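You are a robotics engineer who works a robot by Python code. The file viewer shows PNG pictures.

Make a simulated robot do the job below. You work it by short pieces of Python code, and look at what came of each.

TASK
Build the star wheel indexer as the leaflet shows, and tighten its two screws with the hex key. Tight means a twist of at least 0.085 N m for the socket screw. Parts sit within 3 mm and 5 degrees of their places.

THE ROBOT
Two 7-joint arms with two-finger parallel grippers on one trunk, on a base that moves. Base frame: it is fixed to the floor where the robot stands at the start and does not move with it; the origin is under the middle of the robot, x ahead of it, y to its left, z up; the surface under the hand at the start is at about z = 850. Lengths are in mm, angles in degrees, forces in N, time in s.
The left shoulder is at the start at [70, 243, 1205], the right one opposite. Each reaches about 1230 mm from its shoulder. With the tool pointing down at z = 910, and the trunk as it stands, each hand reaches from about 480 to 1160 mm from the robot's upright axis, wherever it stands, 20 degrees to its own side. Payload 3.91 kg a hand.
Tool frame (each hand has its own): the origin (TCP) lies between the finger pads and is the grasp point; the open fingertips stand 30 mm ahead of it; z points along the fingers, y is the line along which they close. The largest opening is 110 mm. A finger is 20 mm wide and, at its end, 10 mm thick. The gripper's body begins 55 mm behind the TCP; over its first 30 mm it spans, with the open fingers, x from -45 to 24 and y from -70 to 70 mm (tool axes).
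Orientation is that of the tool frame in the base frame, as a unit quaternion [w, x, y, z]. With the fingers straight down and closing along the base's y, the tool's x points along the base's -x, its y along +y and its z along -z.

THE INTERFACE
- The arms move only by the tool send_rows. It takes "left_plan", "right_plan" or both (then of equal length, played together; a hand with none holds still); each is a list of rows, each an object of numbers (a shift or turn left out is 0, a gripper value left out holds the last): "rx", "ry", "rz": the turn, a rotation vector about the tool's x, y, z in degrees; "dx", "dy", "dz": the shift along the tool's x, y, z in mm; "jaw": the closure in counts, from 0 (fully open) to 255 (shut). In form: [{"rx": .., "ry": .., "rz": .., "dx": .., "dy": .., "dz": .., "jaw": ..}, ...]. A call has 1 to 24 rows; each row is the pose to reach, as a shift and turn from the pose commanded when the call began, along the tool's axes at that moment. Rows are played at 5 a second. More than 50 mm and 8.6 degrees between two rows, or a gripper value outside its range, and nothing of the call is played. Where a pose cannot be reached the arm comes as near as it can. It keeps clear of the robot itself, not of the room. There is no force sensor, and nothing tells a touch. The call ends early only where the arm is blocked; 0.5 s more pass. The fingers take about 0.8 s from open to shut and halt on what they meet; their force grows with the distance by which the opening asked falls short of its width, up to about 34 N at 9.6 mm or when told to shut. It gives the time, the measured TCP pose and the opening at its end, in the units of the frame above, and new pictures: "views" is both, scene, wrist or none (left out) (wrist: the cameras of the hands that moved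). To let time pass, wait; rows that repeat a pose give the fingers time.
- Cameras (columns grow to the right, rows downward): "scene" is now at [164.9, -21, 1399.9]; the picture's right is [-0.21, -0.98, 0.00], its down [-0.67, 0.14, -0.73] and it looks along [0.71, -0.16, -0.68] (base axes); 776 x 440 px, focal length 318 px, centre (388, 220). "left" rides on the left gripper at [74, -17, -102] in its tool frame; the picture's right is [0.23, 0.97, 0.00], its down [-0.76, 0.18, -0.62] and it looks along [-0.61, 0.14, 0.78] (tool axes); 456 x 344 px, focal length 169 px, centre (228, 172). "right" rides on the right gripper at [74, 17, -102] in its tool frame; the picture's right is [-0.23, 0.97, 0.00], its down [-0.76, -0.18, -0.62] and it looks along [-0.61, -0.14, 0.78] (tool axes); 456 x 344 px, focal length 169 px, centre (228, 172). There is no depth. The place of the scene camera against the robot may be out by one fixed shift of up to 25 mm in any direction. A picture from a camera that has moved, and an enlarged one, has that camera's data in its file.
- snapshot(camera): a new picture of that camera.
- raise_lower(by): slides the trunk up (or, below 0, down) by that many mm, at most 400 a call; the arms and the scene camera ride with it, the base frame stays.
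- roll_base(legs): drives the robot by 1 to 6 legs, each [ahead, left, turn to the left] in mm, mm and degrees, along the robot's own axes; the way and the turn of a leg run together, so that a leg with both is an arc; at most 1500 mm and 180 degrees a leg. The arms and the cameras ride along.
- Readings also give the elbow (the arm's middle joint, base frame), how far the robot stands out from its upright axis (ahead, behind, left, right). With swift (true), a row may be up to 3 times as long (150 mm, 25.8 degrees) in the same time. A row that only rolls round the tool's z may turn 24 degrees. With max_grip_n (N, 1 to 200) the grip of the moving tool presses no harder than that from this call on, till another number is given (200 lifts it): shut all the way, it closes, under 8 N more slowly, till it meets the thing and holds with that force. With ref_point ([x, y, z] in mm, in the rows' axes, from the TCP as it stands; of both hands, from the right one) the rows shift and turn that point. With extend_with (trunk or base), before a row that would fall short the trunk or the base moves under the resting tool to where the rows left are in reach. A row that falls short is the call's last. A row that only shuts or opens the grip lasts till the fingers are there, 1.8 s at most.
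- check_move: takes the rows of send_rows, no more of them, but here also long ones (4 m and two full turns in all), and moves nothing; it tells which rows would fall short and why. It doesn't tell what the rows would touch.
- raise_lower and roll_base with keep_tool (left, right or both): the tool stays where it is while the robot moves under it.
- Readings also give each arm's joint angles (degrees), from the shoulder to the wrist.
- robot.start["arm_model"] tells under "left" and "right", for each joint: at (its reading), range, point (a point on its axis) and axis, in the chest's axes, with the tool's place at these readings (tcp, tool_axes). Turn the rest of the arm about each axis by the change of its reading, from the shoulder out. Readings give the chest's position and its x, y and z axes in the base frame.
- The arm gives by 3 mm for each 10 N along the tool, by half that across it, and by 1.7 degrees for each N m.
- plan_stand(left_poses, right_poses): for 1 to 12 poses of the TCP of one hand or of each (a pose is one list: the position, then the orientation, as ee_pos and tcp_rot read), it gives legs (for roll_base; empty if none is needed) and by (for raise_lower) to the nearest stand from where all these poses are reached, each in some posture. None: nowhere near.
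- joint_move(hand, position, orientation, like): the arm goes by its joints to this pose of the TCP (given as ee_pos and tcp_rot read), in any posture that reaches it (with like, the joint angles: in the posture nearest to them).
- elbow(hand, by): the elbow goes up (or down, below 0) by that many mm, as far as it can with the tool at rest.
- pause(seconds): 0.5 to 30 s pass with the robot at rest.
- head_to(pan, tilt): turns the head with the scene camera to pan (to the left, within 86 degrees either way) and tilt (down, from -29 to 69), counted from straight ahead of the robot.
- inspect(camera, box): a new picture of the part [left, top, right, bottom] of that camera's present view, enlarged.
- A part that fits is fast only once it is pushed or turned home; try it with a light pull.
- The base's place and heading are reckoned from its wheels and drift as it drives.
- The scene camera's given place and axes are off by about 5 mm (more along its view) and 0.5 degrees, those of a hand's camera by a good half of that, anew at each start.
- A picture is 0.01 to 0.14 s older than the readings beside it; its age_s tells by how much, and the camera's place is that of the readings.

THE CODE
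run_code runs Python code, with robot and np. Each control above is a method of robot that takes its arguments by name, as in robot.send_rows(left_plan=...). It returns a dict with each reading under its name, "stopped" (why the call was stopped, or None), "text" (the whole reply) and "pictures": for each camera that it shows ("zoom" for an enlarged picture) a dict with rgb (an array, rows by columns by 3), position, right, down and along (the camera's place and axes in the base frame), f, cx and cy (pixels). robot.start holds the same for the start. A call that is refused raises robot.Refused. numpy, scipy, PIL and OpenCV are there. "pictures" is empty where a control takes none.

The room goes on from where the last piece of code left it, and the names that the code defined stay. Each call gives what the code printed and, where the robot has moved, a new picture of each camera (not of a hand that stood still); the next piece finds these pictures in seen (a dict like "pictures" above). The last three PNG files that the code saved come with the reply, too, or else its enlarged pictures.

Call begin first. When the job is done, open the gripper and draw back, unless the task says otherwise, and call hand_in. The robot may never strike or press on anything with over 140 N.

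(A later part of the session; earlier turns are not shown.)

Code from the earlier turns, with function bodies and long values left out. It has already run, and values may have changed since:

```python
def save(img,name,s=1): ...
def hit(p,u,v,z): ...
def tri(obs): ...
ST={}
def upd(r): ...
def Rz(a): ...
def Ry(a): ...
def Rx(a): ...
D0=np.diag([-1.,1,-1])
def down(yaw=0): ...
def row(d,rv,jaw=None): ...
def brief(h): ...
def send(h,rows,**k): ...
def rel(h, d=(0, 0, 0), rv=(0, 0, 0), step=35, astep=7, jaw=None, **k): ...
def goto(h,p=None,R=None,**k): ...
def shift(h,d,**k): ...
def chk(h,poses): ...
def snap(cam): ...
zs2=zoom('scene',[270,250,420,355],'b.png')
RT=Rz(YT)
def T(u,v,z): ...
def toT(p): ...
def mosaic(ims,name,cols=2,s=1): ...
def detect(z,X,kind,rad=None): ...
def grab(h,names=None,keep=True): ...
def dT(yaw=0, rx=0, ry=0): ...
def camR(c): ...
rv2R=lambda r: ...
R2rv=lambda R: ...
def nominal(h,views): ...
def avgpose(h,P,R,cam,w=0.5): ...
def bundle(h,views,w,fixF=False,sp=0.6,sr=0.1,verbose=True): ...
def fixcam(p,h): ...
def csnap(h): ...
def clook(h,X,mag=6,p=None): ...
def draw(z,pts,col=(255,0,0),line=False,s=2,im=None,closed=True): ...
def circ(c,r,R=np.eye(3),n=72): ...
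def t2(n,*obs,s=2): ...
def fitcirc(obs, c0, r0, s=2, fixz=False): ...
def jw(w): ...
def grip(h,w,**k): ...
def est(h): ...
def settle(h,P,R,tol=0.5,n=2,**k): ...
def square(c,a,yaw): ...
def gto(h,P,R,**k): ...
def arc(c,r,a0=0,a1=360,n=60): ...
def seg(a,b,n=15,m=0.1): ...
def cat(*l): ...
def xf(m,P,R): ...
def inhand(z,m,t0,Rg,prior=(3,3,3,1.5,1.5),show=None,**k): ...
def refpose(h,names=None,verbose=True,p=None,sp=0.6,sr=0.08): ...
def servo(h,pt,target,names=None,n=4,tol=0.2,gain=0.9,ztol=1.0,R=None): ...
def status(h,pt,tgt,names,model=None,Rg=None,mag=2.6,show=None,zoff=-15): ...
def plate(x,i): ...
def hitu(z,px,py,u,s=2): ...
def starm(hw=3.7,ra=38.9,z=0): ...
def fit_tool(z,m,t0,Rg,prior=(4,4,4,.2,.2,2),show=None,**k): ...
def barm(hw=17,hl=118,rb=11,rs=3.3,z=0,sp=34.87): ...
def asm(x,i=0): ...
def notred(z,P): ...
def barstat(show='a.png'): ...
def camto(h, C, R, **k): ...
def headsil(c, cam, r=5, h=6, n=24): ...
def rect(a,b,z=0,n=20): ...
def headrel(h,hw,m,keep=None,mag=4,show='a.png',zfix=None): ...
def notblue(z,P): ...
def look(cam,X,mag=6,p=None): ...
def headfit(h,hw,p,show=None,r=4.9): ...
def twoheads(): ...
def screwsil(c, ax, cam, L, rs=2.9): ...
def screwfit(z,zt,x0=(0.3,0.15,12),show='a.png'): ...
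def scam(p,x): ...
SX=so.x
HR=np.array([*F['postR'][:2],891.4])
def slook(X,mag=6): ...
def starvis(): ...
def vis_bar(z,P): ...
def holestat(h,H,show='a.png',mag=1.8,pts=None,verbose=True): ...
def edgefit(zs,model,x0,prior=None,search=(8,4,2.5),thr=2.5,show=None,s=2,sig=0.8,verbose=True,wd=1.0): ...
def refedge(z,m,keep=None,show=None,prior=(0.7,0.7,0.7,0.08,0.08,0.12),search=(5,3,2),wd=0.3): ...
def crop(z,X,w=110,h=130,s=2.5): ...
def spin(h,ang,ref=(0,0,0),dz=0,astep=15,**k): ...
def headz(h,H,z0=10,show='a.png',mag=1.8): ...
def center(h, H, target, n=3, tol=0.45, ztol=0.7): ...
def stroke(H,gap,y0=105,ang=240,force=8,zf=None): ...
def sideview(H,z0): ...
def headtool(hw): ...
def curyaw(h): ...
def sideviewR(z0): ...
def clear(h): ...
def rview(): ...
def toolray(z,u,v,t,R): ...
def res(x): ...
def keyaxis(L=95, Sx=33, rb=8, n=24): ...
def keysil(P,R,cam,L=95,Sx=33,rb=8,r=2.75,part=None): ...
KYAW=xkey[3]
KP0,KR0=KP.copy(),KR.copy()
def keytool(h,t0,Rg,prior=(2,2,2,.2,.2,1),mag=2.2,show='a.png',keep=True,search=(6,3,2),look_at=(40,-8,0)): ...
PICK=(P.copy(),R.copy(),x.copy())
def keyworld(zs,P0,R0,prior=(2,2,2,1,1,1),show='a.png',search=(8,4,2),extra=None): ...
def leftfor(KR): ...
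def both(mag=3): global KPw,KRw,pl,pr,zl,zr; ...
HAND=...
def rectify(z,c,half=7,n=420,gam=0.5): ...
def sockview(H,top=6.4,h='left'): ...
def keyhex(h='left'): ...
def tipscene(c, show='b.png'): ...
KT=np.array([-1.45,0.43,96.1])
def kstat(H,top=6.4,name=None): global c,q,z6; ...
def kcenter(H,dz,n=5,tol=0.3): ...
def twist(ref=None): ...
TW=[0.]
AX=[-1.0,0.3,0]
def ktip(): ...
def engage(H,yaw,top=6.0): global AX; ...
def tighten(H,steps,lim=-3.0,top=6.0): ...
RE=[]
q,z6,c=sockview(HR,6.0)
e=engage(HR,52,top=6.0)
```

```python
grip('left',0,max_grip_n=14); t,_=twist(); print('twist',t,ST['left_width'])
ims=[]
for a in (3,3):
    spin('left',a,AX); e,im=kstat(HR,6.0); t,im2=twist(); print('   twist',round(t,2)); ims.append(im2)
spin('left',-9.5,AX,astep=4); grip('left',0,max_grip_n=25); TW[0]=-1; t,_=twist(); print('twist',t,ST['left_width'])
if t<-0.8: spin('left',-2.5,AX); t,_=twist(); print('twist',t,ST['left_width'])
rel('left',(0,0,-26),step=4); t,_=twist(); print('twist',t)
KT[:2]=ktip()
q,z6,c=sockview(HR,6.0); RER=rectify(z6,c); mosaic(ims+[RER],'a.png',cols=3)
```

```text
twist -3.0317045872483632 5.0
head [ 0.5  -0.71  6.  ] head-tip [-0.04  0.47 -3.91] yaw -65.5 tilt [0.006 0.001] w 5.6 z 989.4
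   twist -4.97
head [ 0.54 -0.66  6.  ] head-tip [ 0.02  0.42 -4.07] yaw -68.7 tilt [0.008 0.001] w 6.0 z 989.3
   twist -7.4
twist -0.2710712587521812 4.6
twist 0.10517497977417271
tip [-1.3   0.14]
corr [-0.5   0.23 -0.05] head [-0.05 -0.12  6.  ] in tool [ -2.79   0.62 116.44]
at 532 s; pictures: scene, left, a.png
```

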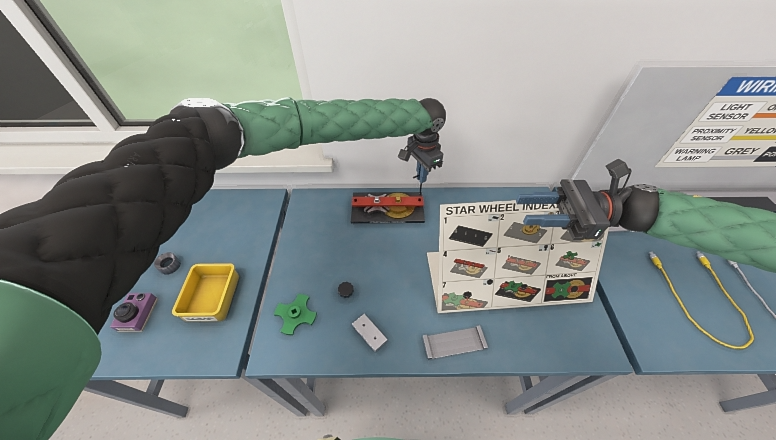

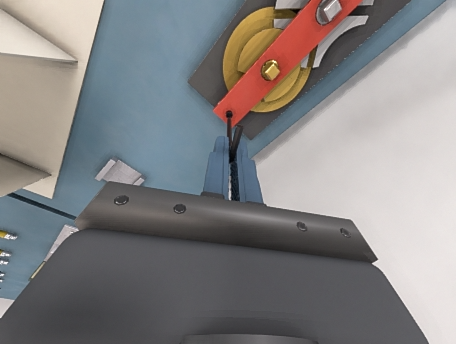

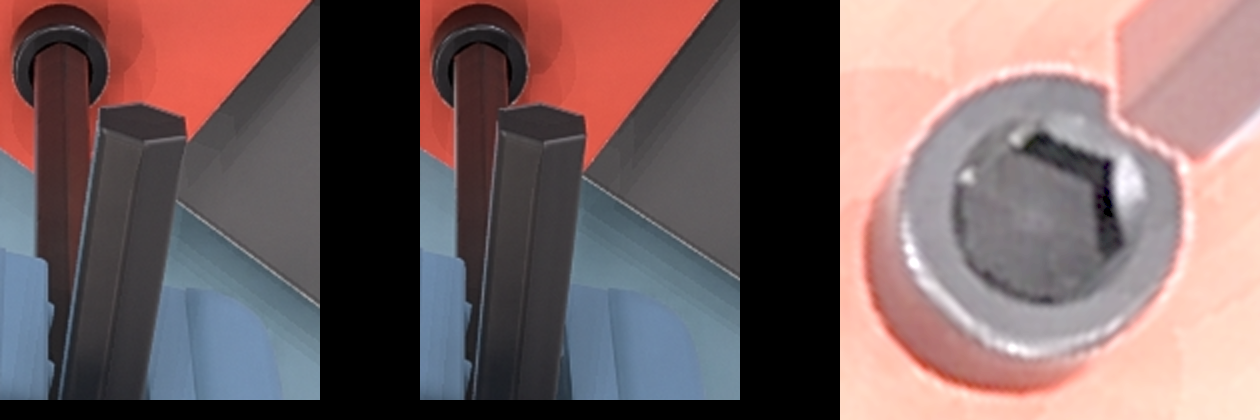

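```python
grip('left',0,max_grip_n=30)
goto('left',T(1060,150,1100),dT(-30),step=30)
goto('left',T(900,170,1290),dT(0),step=30)
gto('left',*HAND['left'],step=30); print(brief('left'))
Pr,Rr=HAND['right']
gto('right',Pr-Rr@[0,0,50],Rr,step=30,jaw=jw(36))
pl=csnap('left')
cor=np.array([-0.7,0.3,5.3]); ax=KT-cor; ax/=np.linalg.norm(ax); sy=np.array([-1.,0,0]); sy-=ax*(sy@ax); sy/=np.linalg.norm(sy)
KRl=np.stack([ax,sy,np.cross(ax,sy)],1)
KPw,KRw=pl['P']+pl['R']@cor,pl['R']@KRl
both()
```

```text
at [ 757.53  152.57 1293.21] err [ 0.58  0.43 -1.27] rot [-0.12  0.17  0.51] w 4.8
left t=538.5 p=[ 773.2   11.5 1293.3] rpy=[ -0.7    0.05 -10.44] w=4.8 q=[87.8, 33.8, -86.7, 129.4, 89.4, -91.9, 95.7] el=[868.9, 508.5, 1463.9]
at [ 761.55   74.81 1211.04] err [ 3.71  1.28 -0.49] rot [ 0.09  0.07 -0.08] w 36.4
edgefit n 86 med|r| 0.25 inl 0.87
left corner [-0.76  0.19  6.33] tip [-0.23 -0.08 97.33] short dir [ 1.     0.007 -0.006]
right corner [75.87 -2.42 78.25] tip [-15.12  -3.18  76.97] short dir [ 0.008 -1.     0.009]
at 541 s; pictures: scene, right, left, a.png
```

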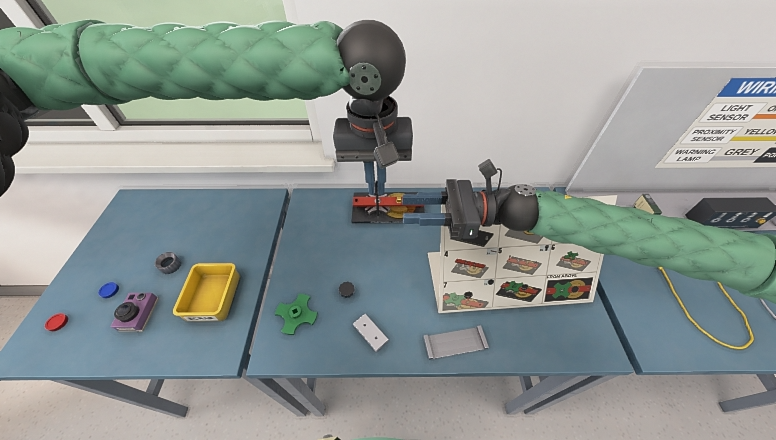

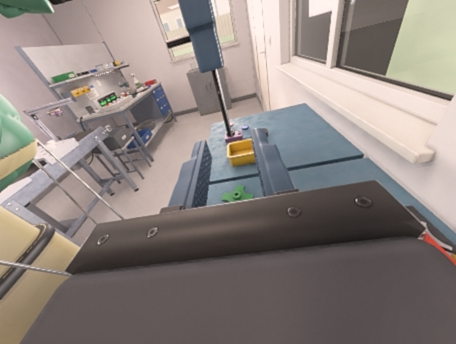

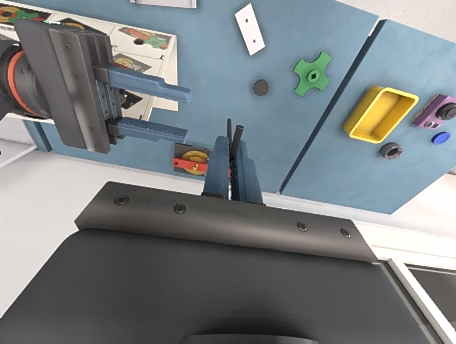

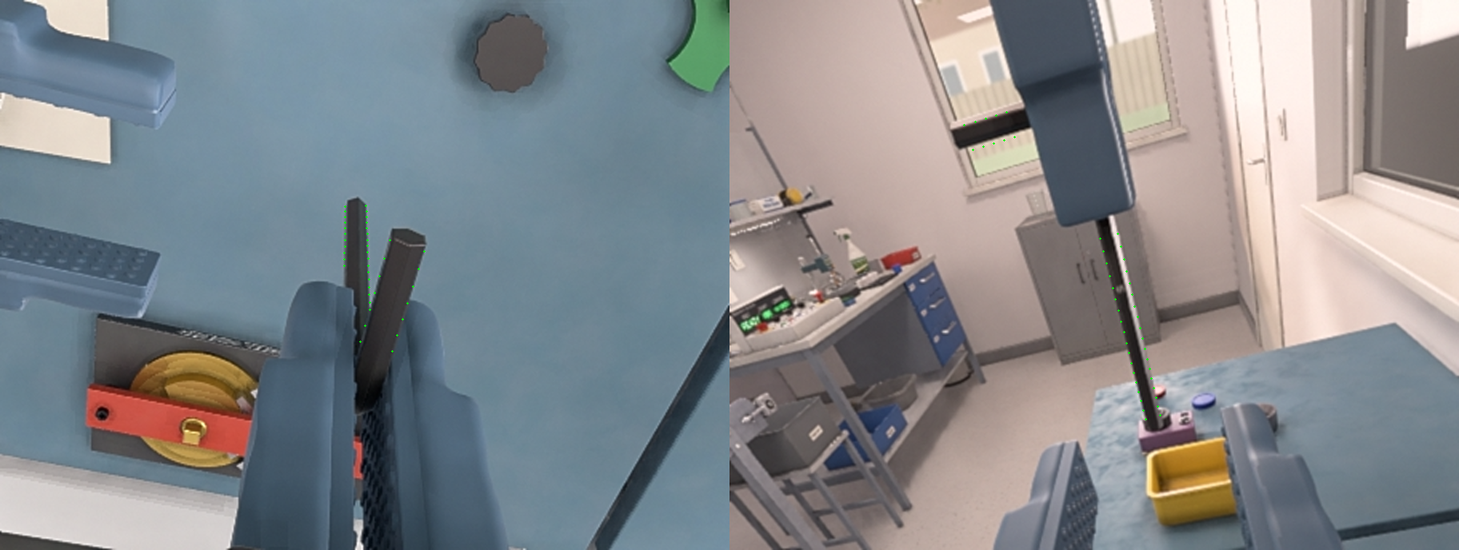

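```python
rel('right',(-2.0,-2.2,52.5),step=9)
both()
```

```text
edgefit n 76 med|r| 0.21 inl 0.96
left corner [-1.    0.03  5.24] tip [-0.64  0.14 96.23] short dir [ 1.     0.006 -0.004]
right corner [78.99 -0.23 26.11] tip [-12.    -0.86  25.19] short dir [ 0.007 -1.     0.008]
at 543 s; pictures: scene, right, a.png
```

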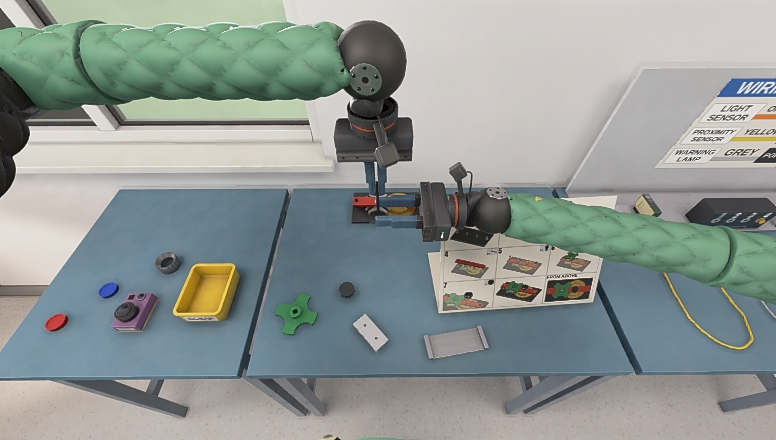

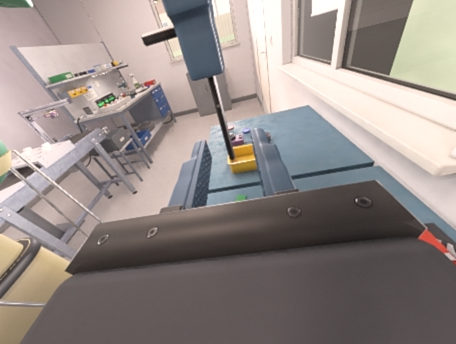

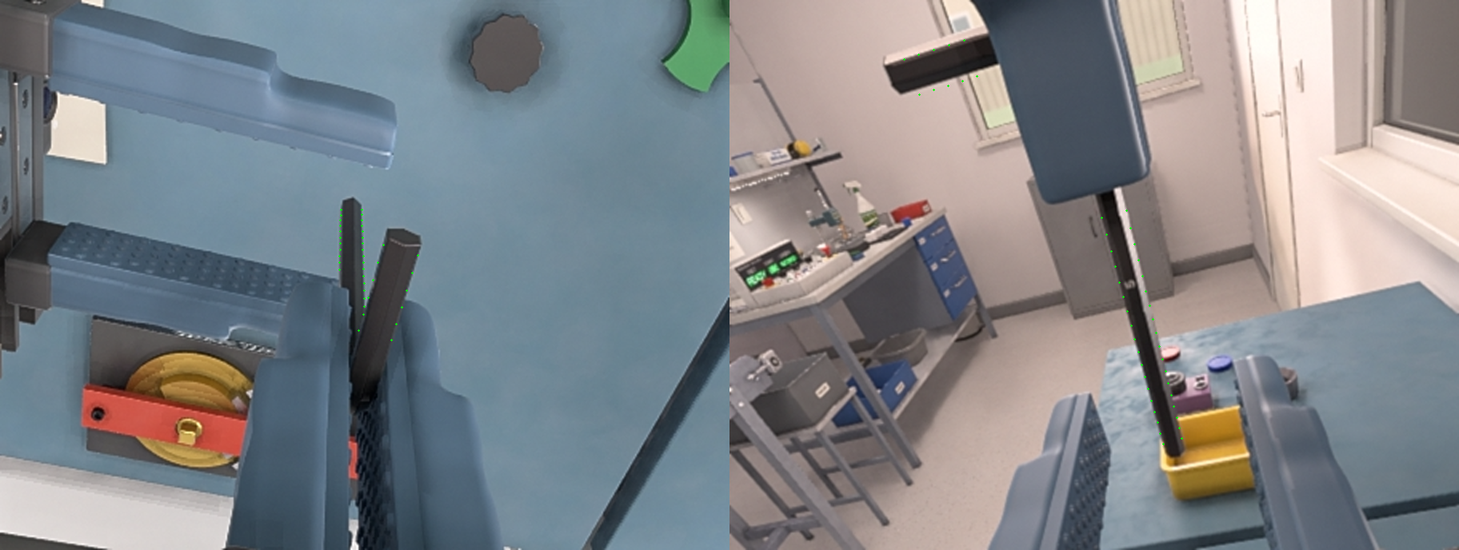

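```python
rel('right',(0,-0.3,0))
grip('right',12); grip('right',7.5); grip('right',0,max_grip_n=30); print(ST['right_width'],ST['left_width'])
if 3<ST['right_width']<6:
    grip('left',30)
    rel('left',(0,0,-70),step=12); print(ST['right_width'])
    goto('left',T(800,400,1350),dT(0),step=35)
    xk3,z=keytool('right',np.array([79,0.3,22.5]),D0.T,prior=(2,1,2,5,2,2),mag=1.8,search=(10,5,3))
```

```text
4.2 4.8
4.6
edgefit n 64 med|r| 0.52 inl 0.56
corner in tool [ 79.55  -0.61  33.94 -17.34   1.62   1.  ]
at 552 s; pictures: scene, right, left, a.png
```

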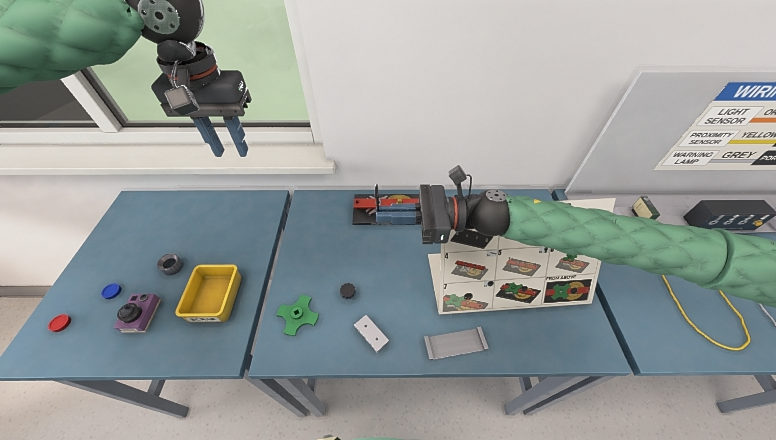

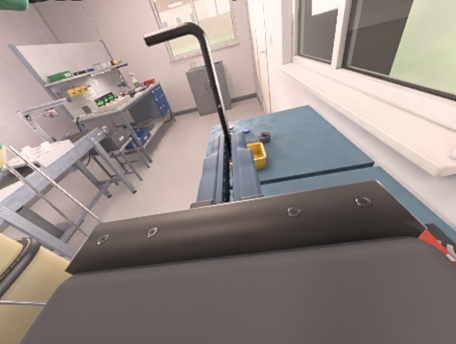

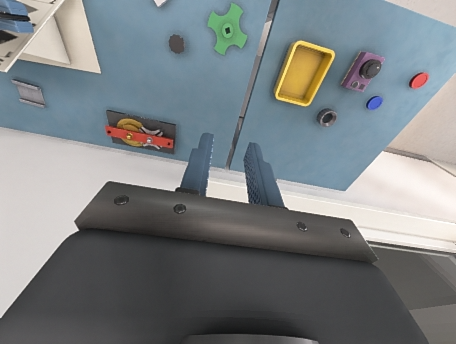

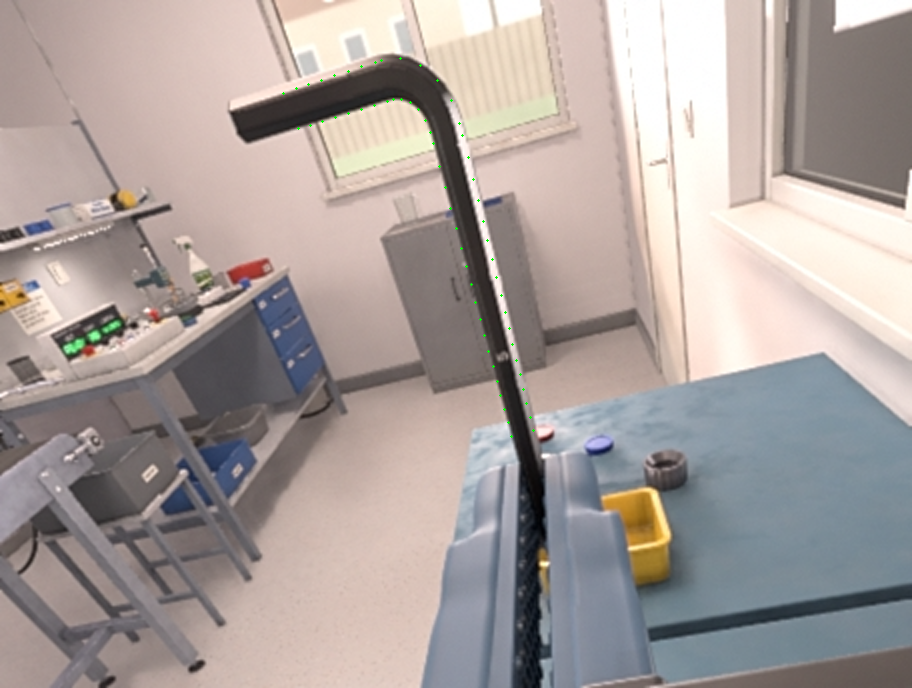

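```python
for P,R in [(T(780,-50,1260),dT(-90,rx=45)),(T(850,-150,1290),dT(-60)),(T(1060,-221,1280),dT(KYAW))]:
    r=goto('right',P,R,step=25,astep=6); clear('right')
dz=1600-ST['right_elbow'][2]
if dz>20: r=upd(robot.elbow(hand='right',by=float(dz))); clear('right')
xk3,z=keytool('right',np.array([79,0.3,22.5]),D0.T,prior=(2,1,2,5,2,2),mag=1.8,search=(10,5,3))
```

```text
right forearm axis to leaflet top 293.0 at 0.0 from wrist; elbow [ 502. -590. 1526.] tcp [ 778.9  -51.2 1260.2] q [103.7, 69.4, -117.8, 131.1, -63.7, 38.8, -47.7]
right forearm axis to leaflet top 363.0 at 0.0 from wrist; elbow [ 560. -545. 1615.] tcp [ 851.5 -148.5 1288.3] q [118.4, 59.2, -124.6, 123.9, -83.6, 74.1, -60.7]
right forearm axis to leaflet top 395.0 at 85.0 from wrist; elbow [ 639. -494. 1597.] tcp [1059.7 -222.  1283. ] q [109.9, 50.3, -119.6, 93.2, -78.3, 74.8, -137.1]
edgefit n 63 med|r| 0.07 inl 1.0
corner in tool [79.38  0.81 25.07 -2.72  0.54  0.62]
at 560 s; pictures: scene, right, a.png
```

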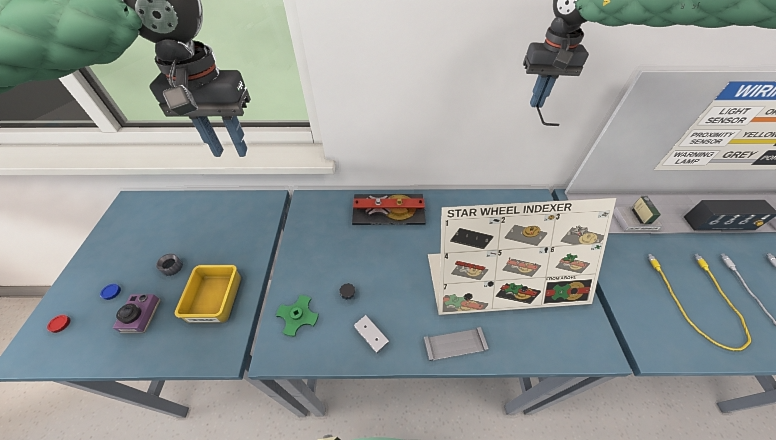

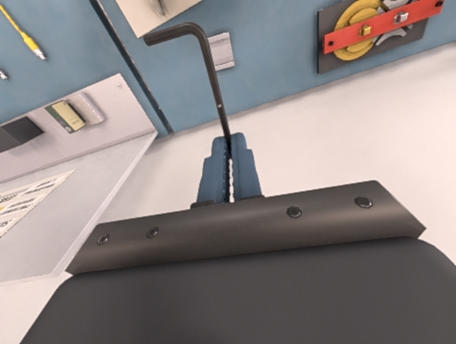

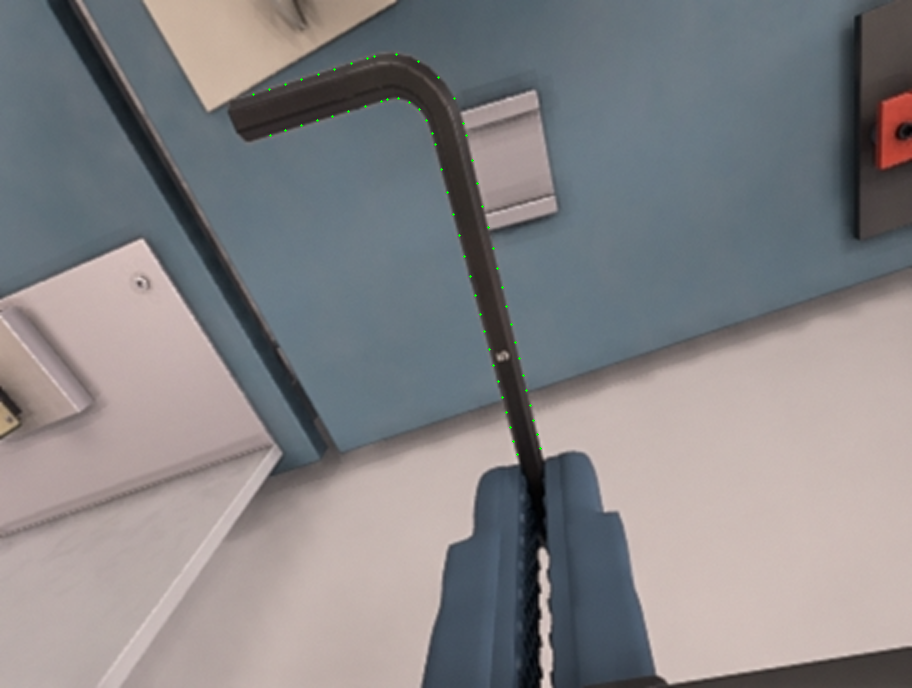

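```python
Pp,Rp,xp=PICK; Pp=Pp-Rp@[1.9,0,0]
for z in (1180,1080,990,930):
    goto('right',[Pp[0],Pp[1],z],Rp,step=20)
    if clear('right')<100: break
else:
    gto('right',[Pp[0],Pp[1],900],Rp,step=8); clear('right')
    xk3,z=keytool('right',np.array([79.4,0.6,22.5]),D0.T,prior=(2,1,1,3,1,1),mag=1.8)
    print('corner error',toT(z['P']+z['R']@xk3[:3]-KP0))
```

```text
right forearm axis to leaflet top 311.0 at 85.0 from wrist; elbow [ 663. -475. 1556.] tcp [1069.7 -219.2 1177.9] q [103.8, 47.8, -122.4, 90.4, -81.0, 67.6, -136.8]
right forearm axis to leaflet top 233.0 at 93.0 from wrist; elbow [ 682. -464. 1510.] tcp [1068.  -220.5 1079.9] q [96.8, 46.0, -123.5, 87.1, -83.3, 61.2, -136.6]
right forearm axis to leaflet top 168.0 at 127.0 from wrist; elbow [ 699. -444. 1464.] tcp [1067.5 -222.5  990.2] q [89.8, 43.3, -123.9, 82.0, -85.0, 55.7, -137.4]
right forearm axis to leaflet top 130.0 at 153.0 from wrist; elbow [ 711. -425. 1431.] tcp [1067.1 -219.2  932. ] q [85.5, 40.6, -124.6, 77.9, -86.0, 51.9, -137.9]
at [1070.51 -222.12  899.51] err [ 1.9  -1.61 -0.49] rot [ 0.15  0.02 -0.24] w 4.6
right forearm axis to leaflet top 110.0 at 169.0 from wrist; elbow [ 715. -415. 1407.] tcp [1070.9 -221.4  900.3] q [82.5, 39.5, -123.8, 74.5, -85.2, 50.4, -139.4]
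edgefit n 64 med|r| 0.13 inl 1.0
corner in tool [79.38  0.93 23.71 -2.65 -0.01  0.53]
corner error [2.161 1.429 8.673]
at 568 s; pictures: scene, right, a.png
```

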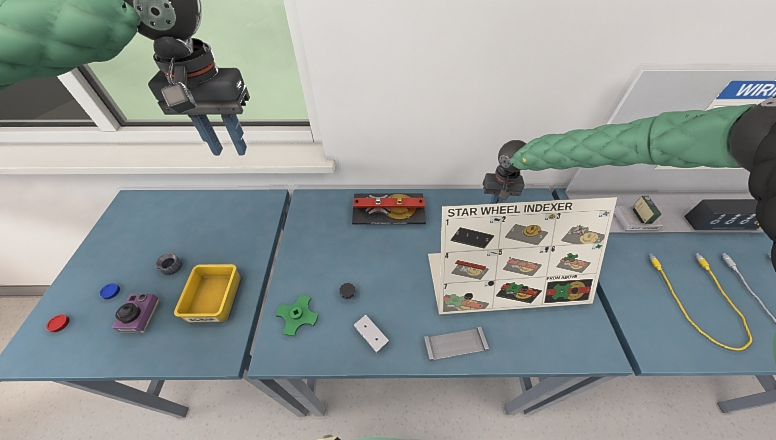

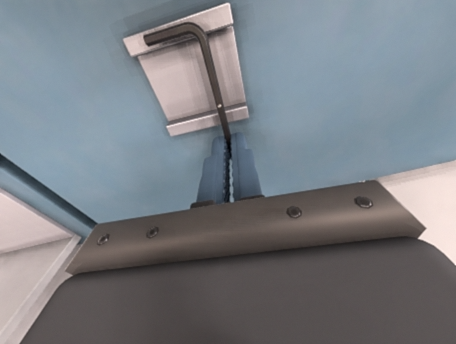

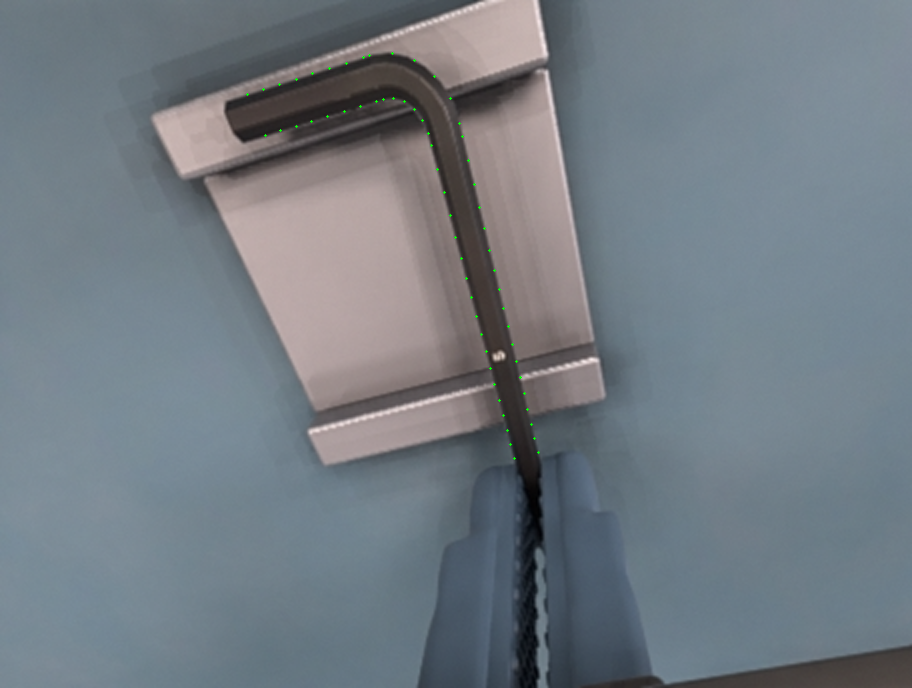

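```python
ims=[]
for dz in (6.5,1.5,1.5,1.5):
    rel('right',(0.15 if dz>2 else 0,0,dz),step=3)
    p=csnap('right'); z=clook('right',KP0+KR0@[45,-10,0],2.5,p); ims.append(z); print(toT(p['P']).round(1),ST['right_width'])
mosaic(ims,'a.png',cols=2,s=1.3)
```

```text
[1069.7 -222.1  892.1] 4.6
[1070.  -222.7  891. ] 4.5
[1069.5 -222.3  890.5] 4.5
[1070.  -221.9  890.2] 4.2
at 570 s; pictures: scene, right, a.png
```

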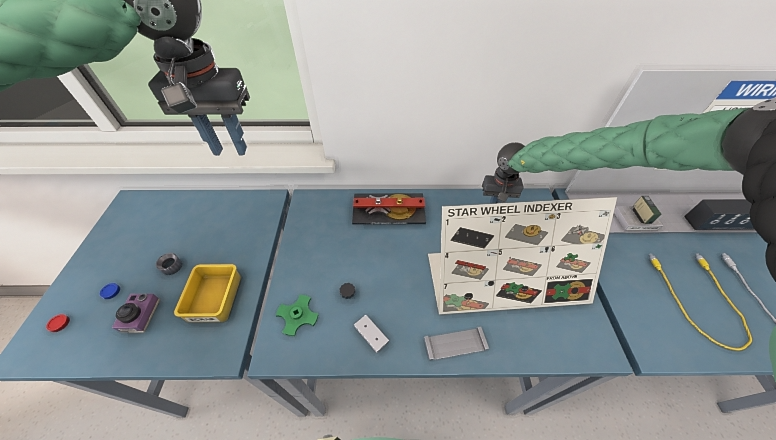

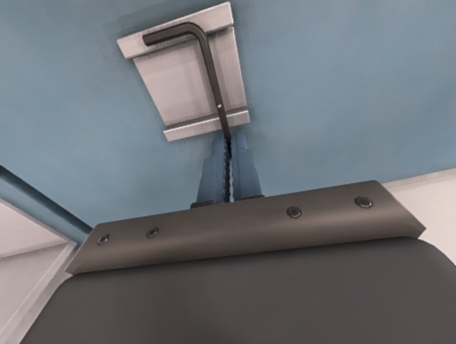

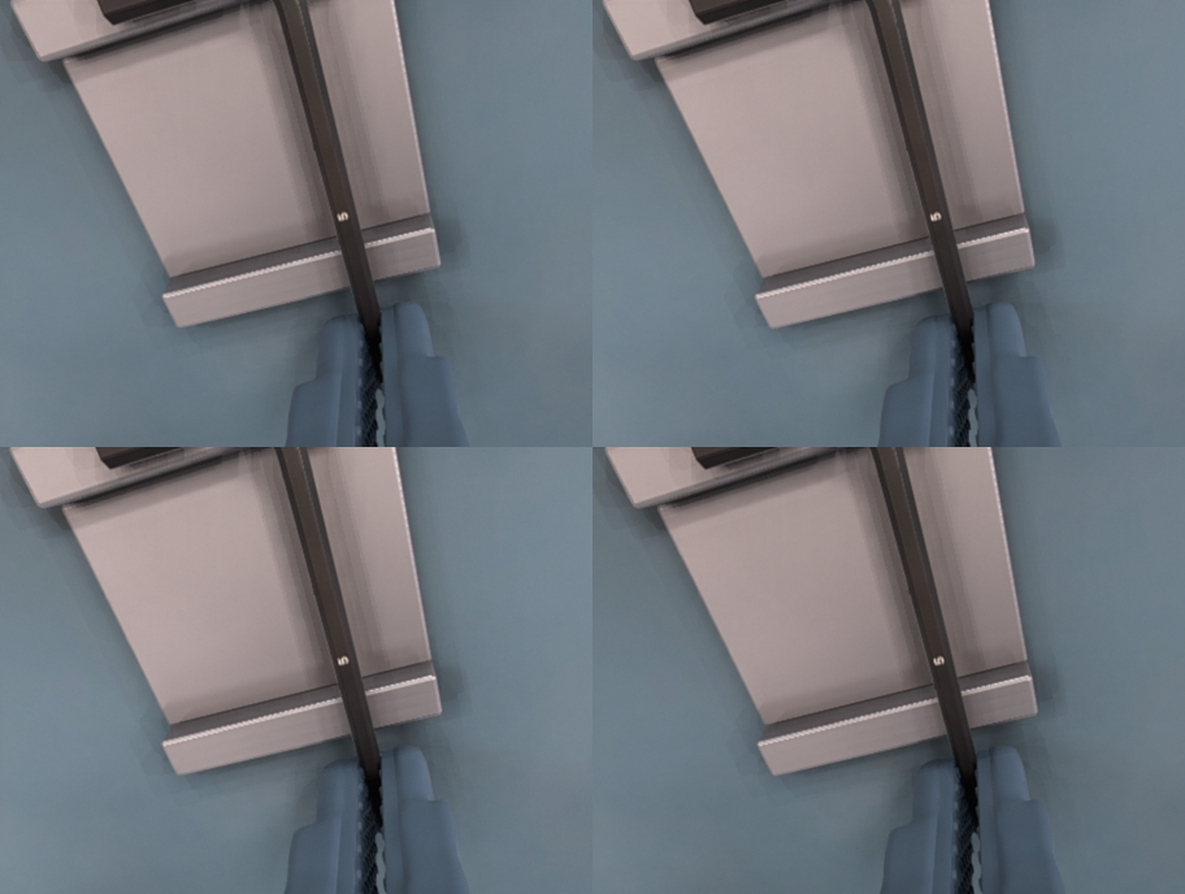

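```python
rel('right',(0,0,-2.6))
grip('right',12); grip('right',28)
rel('right',(0,0,-30),step=8)
P,R=est('right'); x,z=keytool('right',R.T@(KP0-P),R.T@KR0,prior=(3,3,.5,.1,.1,2),mag=2.0,search=(12,6,3))
print('corner error',toT(z['P']+z['R']@x[:3]-KP0))
for zz in (1000,1100,1200,1300):
    goto('right',[Pp[0],Pp[1],zz],Rp,step=25); clear('right')
goto('right',T(900,-330,1330),dT(0),step=30,jaw=0); clear('right')
```

```text
edgefit n 76 med|r| 0.09 inl 1.0
corner in tool [79.49 -0.03 53.63 -0.   -0.    0.77]
corner error [1.402 1.198 0.061]
right forearm axis to leaflet top 174.0 at 119.0 from wrist; elbow [ 698. -445. 1468.] tcp [1067.7 -220.2  999.6] q [91.5, 43.4, -124.7, 82.9, -84.1, 56.0, -137.7]
right forearm axis to leaflet top 249.0 at 85.0 from wrist; elbow [ 679. -466. 1519.] tcp [1067.  -220.9 1101.6] q [99.2, 46.4, -123.8, 88.3, -82.6, 62.8, -136.7]
right forearm axis to leaflet top 325.0 at 85.0 from wrist; elbow [ 658. -482. 1562.] tcp [1067.9 -222.5 1196.2] q [105.1, 48.5, -121.9, 90.7, -79.8, 68.9, -136.9]
right forearm axis to leaflet top 413.0 at 110.0 from wrist; elbow [ 643. -481. 1601.] tcp [1071.5 -218.4 1302.1] q [111.8, 49.0, -119.5, 91.3, -76.3, 76.7, -137.9]
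right forearm axis to leaflet top 406.0 at 0.0 from wrist; elbow [ 465. -598. 1568.] tcp [ 898.  -330.4 1330.3] q [121.1, 71.5, -121.8, 111.6, -81.9, 84.6, -143.0]
at 581 s; pictures: scene, right, a.png
```

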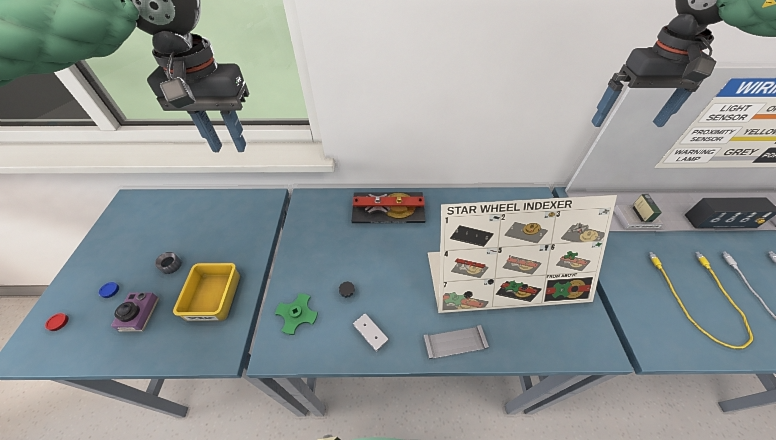

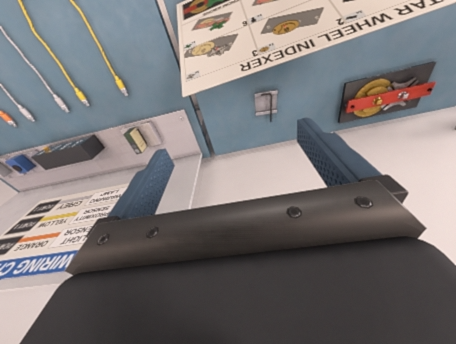

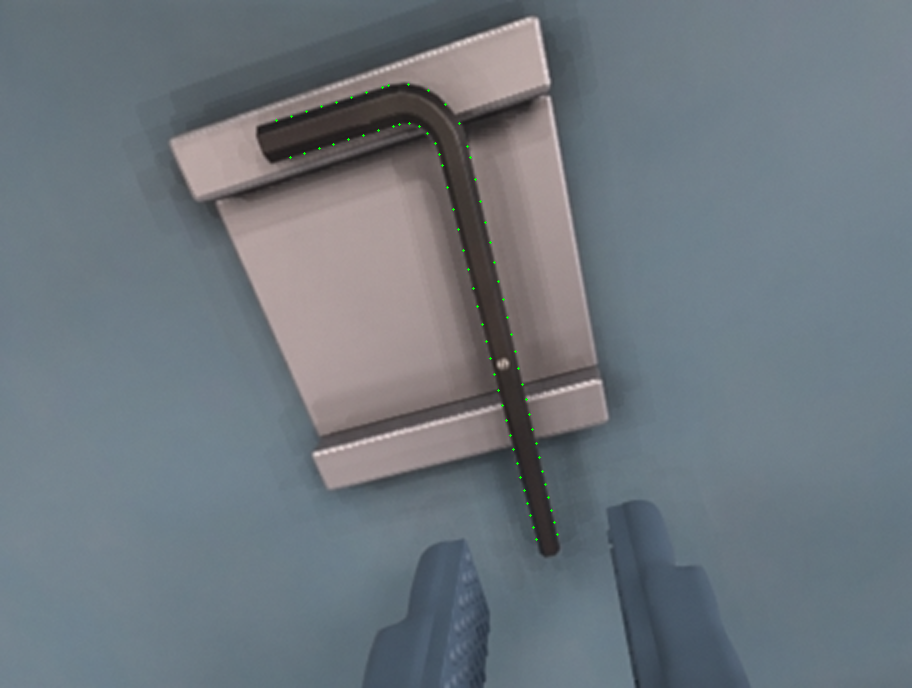

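```python
gs=toT(hit(scam(zs2,SX),174,243,868)); ks=toT(hit(scam(zs2,SX),394,146,876)); print(gs,ks)
goto('left',T(760,380,1150),dT(0),step=35,jaw=0,max_grip_n=200)
goto('left',T(gs[0]+35,gs[1]+10,975),dT(0),step=30); print(brief('left'))
p=csnap('left'); zg1=clook('left',T(gs[0],gs[1],860),2.4,p); zn1=clook('left',T(*ks),5,p)
goto('left',T(gs[0],gs[1]+25,940),dT(-60,rx=-12),step=25); print(brief('left'))
p=csnap('left'); zg2=clook('left',T(gs[0],gs[1],860),2.4,p)
save(zg1['rgb'],'a.png',2); save(zg2['rgb'],'b.png',2)
```

```text
[709.803 373.678 868.   ] [770.345 243.732 876.   ]
left t=585.5 p=[801.8 239.2 972.9] rpy=[  0.12  -0.1  -10.44] w=110.0 q=[61.5, 57.8, -97.5, 125.2, 57.8, -74.0, 73.3] el=[707.8, 708.9, 1320.1]
left t=587.8 p=[772.  263.2 939.4] rpy=[ -6.17 -10.82 -70.41] w=110.0 q=[63.7, 63.6, -106.1, 125.4, 59.4, -54.6, 8.5] el=[676.9, 745.0, 1349.0]
at 588 s; pictures: scene, left, a.png, b.png
```

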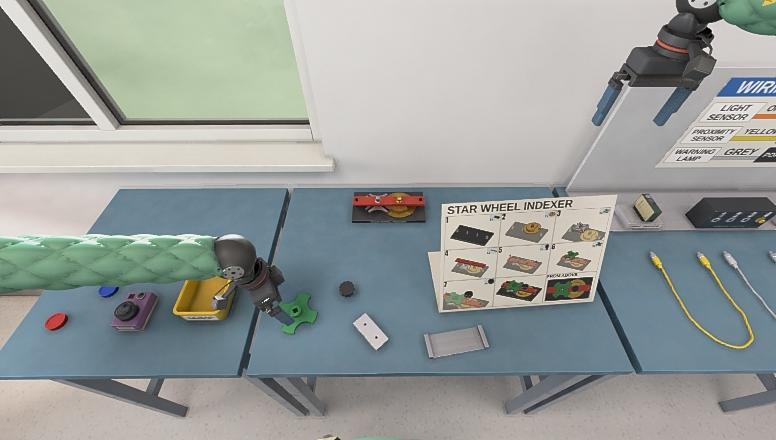

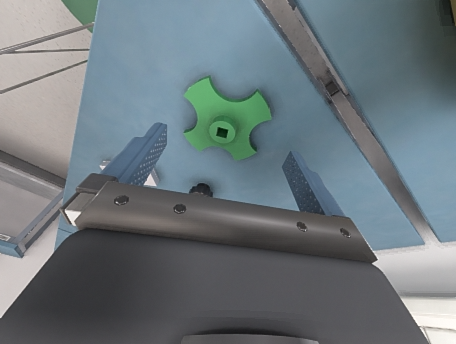

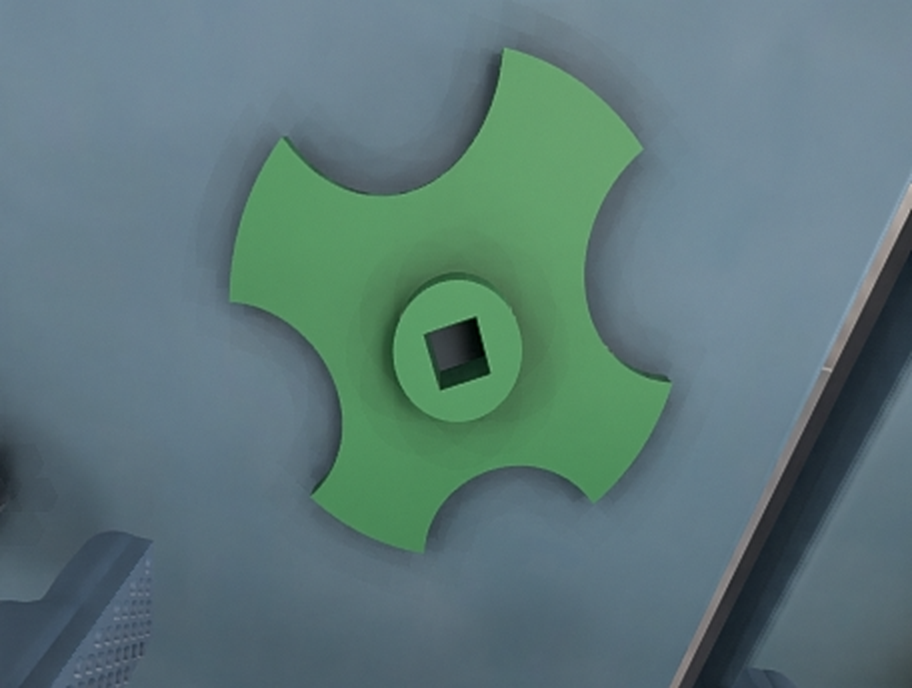

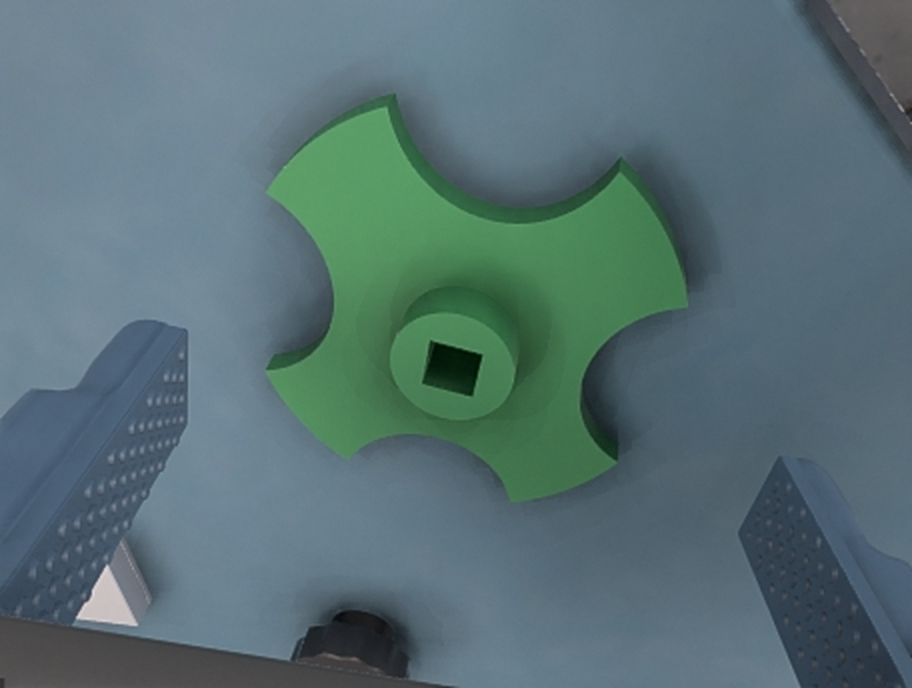

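```python
gq=t2('square centre',(zg1,457.5,353.5),(zg2,452,368.5))
tips1=[(505,48),(643,149),(671,382),(596,503),(424,554),(312,495),(230,302),(283,138)]
tips2=[(387,108),(620,170),(689,307),(617,462),(511,502),(347,459),(267,370),(267,192)]
best=None
for s in range(8):
    es=[tri([(zg1,a[0]/2,a[1]/2),(zg2,tips2[(i+s)%8][0]/2,tips2[(i+s)%8][1]/2)]) for i,a in enumerate(tips1)]
    m=np.mean([e[1][0] for e in es])
    if best is None or m<best[0]: best=(m,s,np.array([toT(e[0]) for e in es]))
print(best[0],best[1]); Pg=best[2]; cg=Pg.mean(0); print(cg,np.linalg.norm(Pg-cg,axis=1),np.degrees(np.arctan2(*(Pg-cg).T[[1,0]])))
sqc=np.array([toT(hit(zg1,u/2,v/2,gq[2])) for u,v in [(424,334),(477,317),(491,374),(441,391)]]); print(np.linalg.norm(sqc-np.roll(sqc,1,0),axis=1),np.degrees(np.arctan2(*(sqc-np.roll(sqc,1,0)).T[[1,0]])))
for u,v in[(585,275),(342,420),(515,466),(385,195)]: print(np.linalg.norm(toT(hit(zg1,u/2,v/2,cg[2]))-cg))
print(np.linalg.norm(hit(zg1,393/2,350/2,gq[2])-gq),np.linalg.norm(hit(zg1,523/2,350/2,gq[2])-gq))
for zz in (850,851,852,853): print(zz,np.linalg.norm((toT(hit(zg2,395/2,94/2,zz))-cg)[:2]),np.linalg.norm((toT(hit(zg2,623/2,157/2,zz))-cg)[:2]))
```

```text
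square centre [709.7 374.4 870.1] [0.25, 0.25]
0.2425 7
[709.739 374.576 858.464] [54.552 54.355 54.44  54.761 54.681 54.248 54.744 54.472] [-176.361  146.84    93.597   57.183    3.535  -33.21   -86.368 -123.098]
[12.77  12.536 12.418 12.364] [-149.327  119.145   29.9    -59.24 ]
32.799596916974345
34.4516860357014
33.11339027286578
33.88800367012059
14.957867920513866 15.198329786940802
850 54.030145068267565 54.510376680227054
851 54.28756967662255 54.7991175522393
852 54.54693926357999 55.089073117602496
853 54.80822621641458 55.38022429692297
at 588 s; pictures: none, as the robot has not moved
```

```python
def greenm(Ro=54.5,rn=27.2,dn=60.7,zt=7.5,zb=19.1,rb=15.05,sq=12.5,boss=True):
    l=[]
    for k in range(4):
        R=Rz(90*k); l+=[xf(arc((dn,0,zt),rn,125,235,16),np.zeros(3),R),xf(arc((0,0,zt),Ro,30,60,9),np.zeros(3),R)]
    if boss: l+=[arc((0,0,zb),rb,n=24),rect(sq/2,sq/2,zb,4)]
    return cat(*l)
xg=edgefit([zg1,zg2],lambda x,i: xf(greenm(x[4],x[5],x[6],7.5,x[7],x[8]),T(*x[:3]),RT@Rz(x[3])),[709.7,374.5,851,30.2,54.5,27.2,60.7,19.1,15],search=(4,2),show='b.png'); print(xg)
GRN=greenm(xg[4],xg[5],xg[6],7.5,xg[7],xg[8]); GC=T(*xg[:3]); gyaw=xg[3]
goto('left',GC+[0,0,95],dT(0),step=20,jaw=jw(55))
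gto('left',GC+[0,0,70],dT(gyaw),step=12)
p=csnap('left'); z=clook('left',GC+[0,0,10],2.6,p)
def fit_vis(z,m,t0,Rg,**k):
    keep=notblue(z,xf(m,z['P']+z['R']@np.array(t0),z['R']@Rg)[0]); return fit_tool(z,(m[0][keep],m[1][keep]),t0,Rg,**k)
x=fit_vis(z,GRN,z['R'].T@(GC-z['P']),D0.T)
e=x[:3]-[0,0.15,40.5]; rel('left',np.sign(e)*np.maximum(abs(e)-0.5,abs(e)*0.4),(0,0,x[5]),step=8)
p=csnap('left'); z=clook('left',GC+[0,0,10],2.4,p); x=fit_vis(z,GRN,(0,0,40.5),D0.T,show='a.png')
```

```text
edgefit n 280 med|r| 0.27 inl 1.0
[709.779 374.409 851.087  30.195  54.699  25.747  57.614  19.452  14.93 ]
at [710.38 373.93 922.04] err [ 0.6  -0.48  0.95] rot [ 0.21  0.13 -0.04] w 55.1
edgefit n 118 med|r| 0.04 inl 1.0
in tool [ 0.4   0.12 70.35  0.15 -0.03 -0.12]
edgefit n 104 med|r| 0.05 inl 1.0
in tool [-0.53 -1.13 41.96  0.19 -0.03 -0.2 ]
at 592 s; pictures: scene, left, b.png, a.png
```

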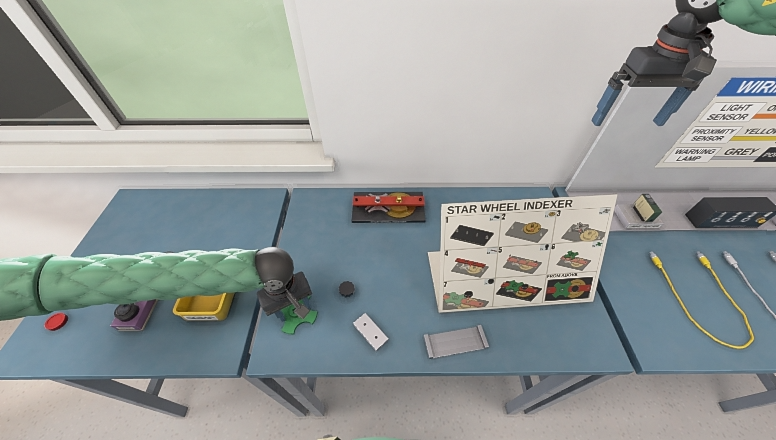

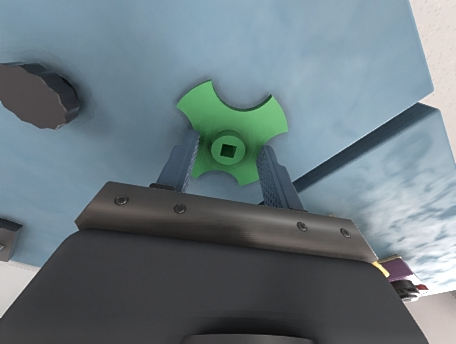

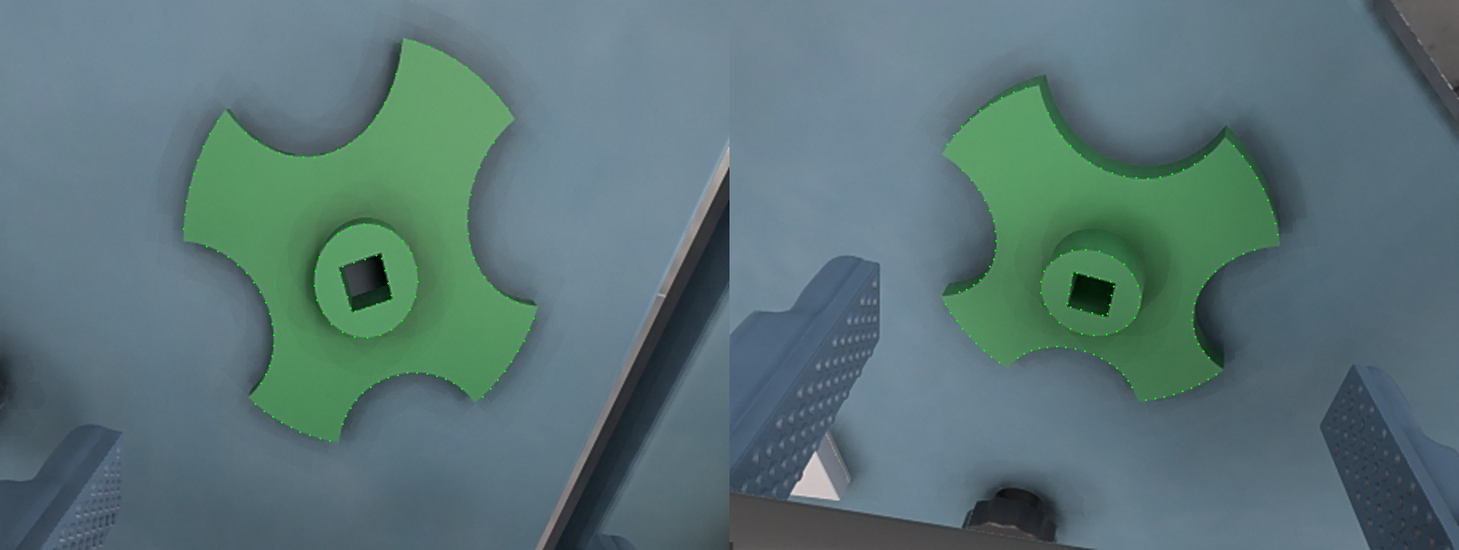

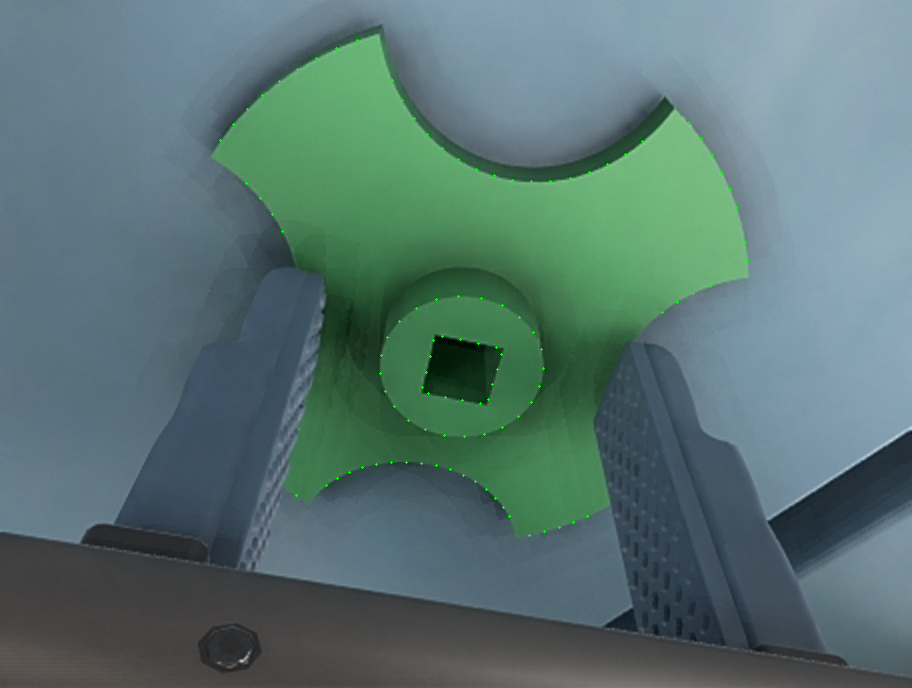

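```python
rel('left',(-0.15,-0.7,1.8))
grip('left',36); grip('left',0); print(ST['left_width'])
shift('left',(0,0,25),step=8)
p=csnap('left'); z=clook('left',p['P']+p['R']@[4,0,32],2.4,p); xG=fit_vis(z,GRN,(0,0.15,40),D0.T,prior=(3,3,3,1.5,1.5,2))
shift('left',(0,0,90),step=25)
goto('left',T(1000,230,1000),dT(0),step=30)
gto('left',T(1030,163.7,990),dT(0),step=25)
p=csnap('left'); z=clook('left',T(1079,150,890),2.2,p); save(z['rgb'],'a.png',2)
```

```text
28.7
edgefit n 98 med|r| 0.08 inl 0.99
in tool [ 0.22  0.06 40.09 -0.01  0.08  0.17]
at [1029.6   163.18  989.12] err [-0.4  -0.52 -0.88] rot [-0.28 -0.09  0.  ] w 28.7
at 601 s; pictures: scene, left, a.png
```

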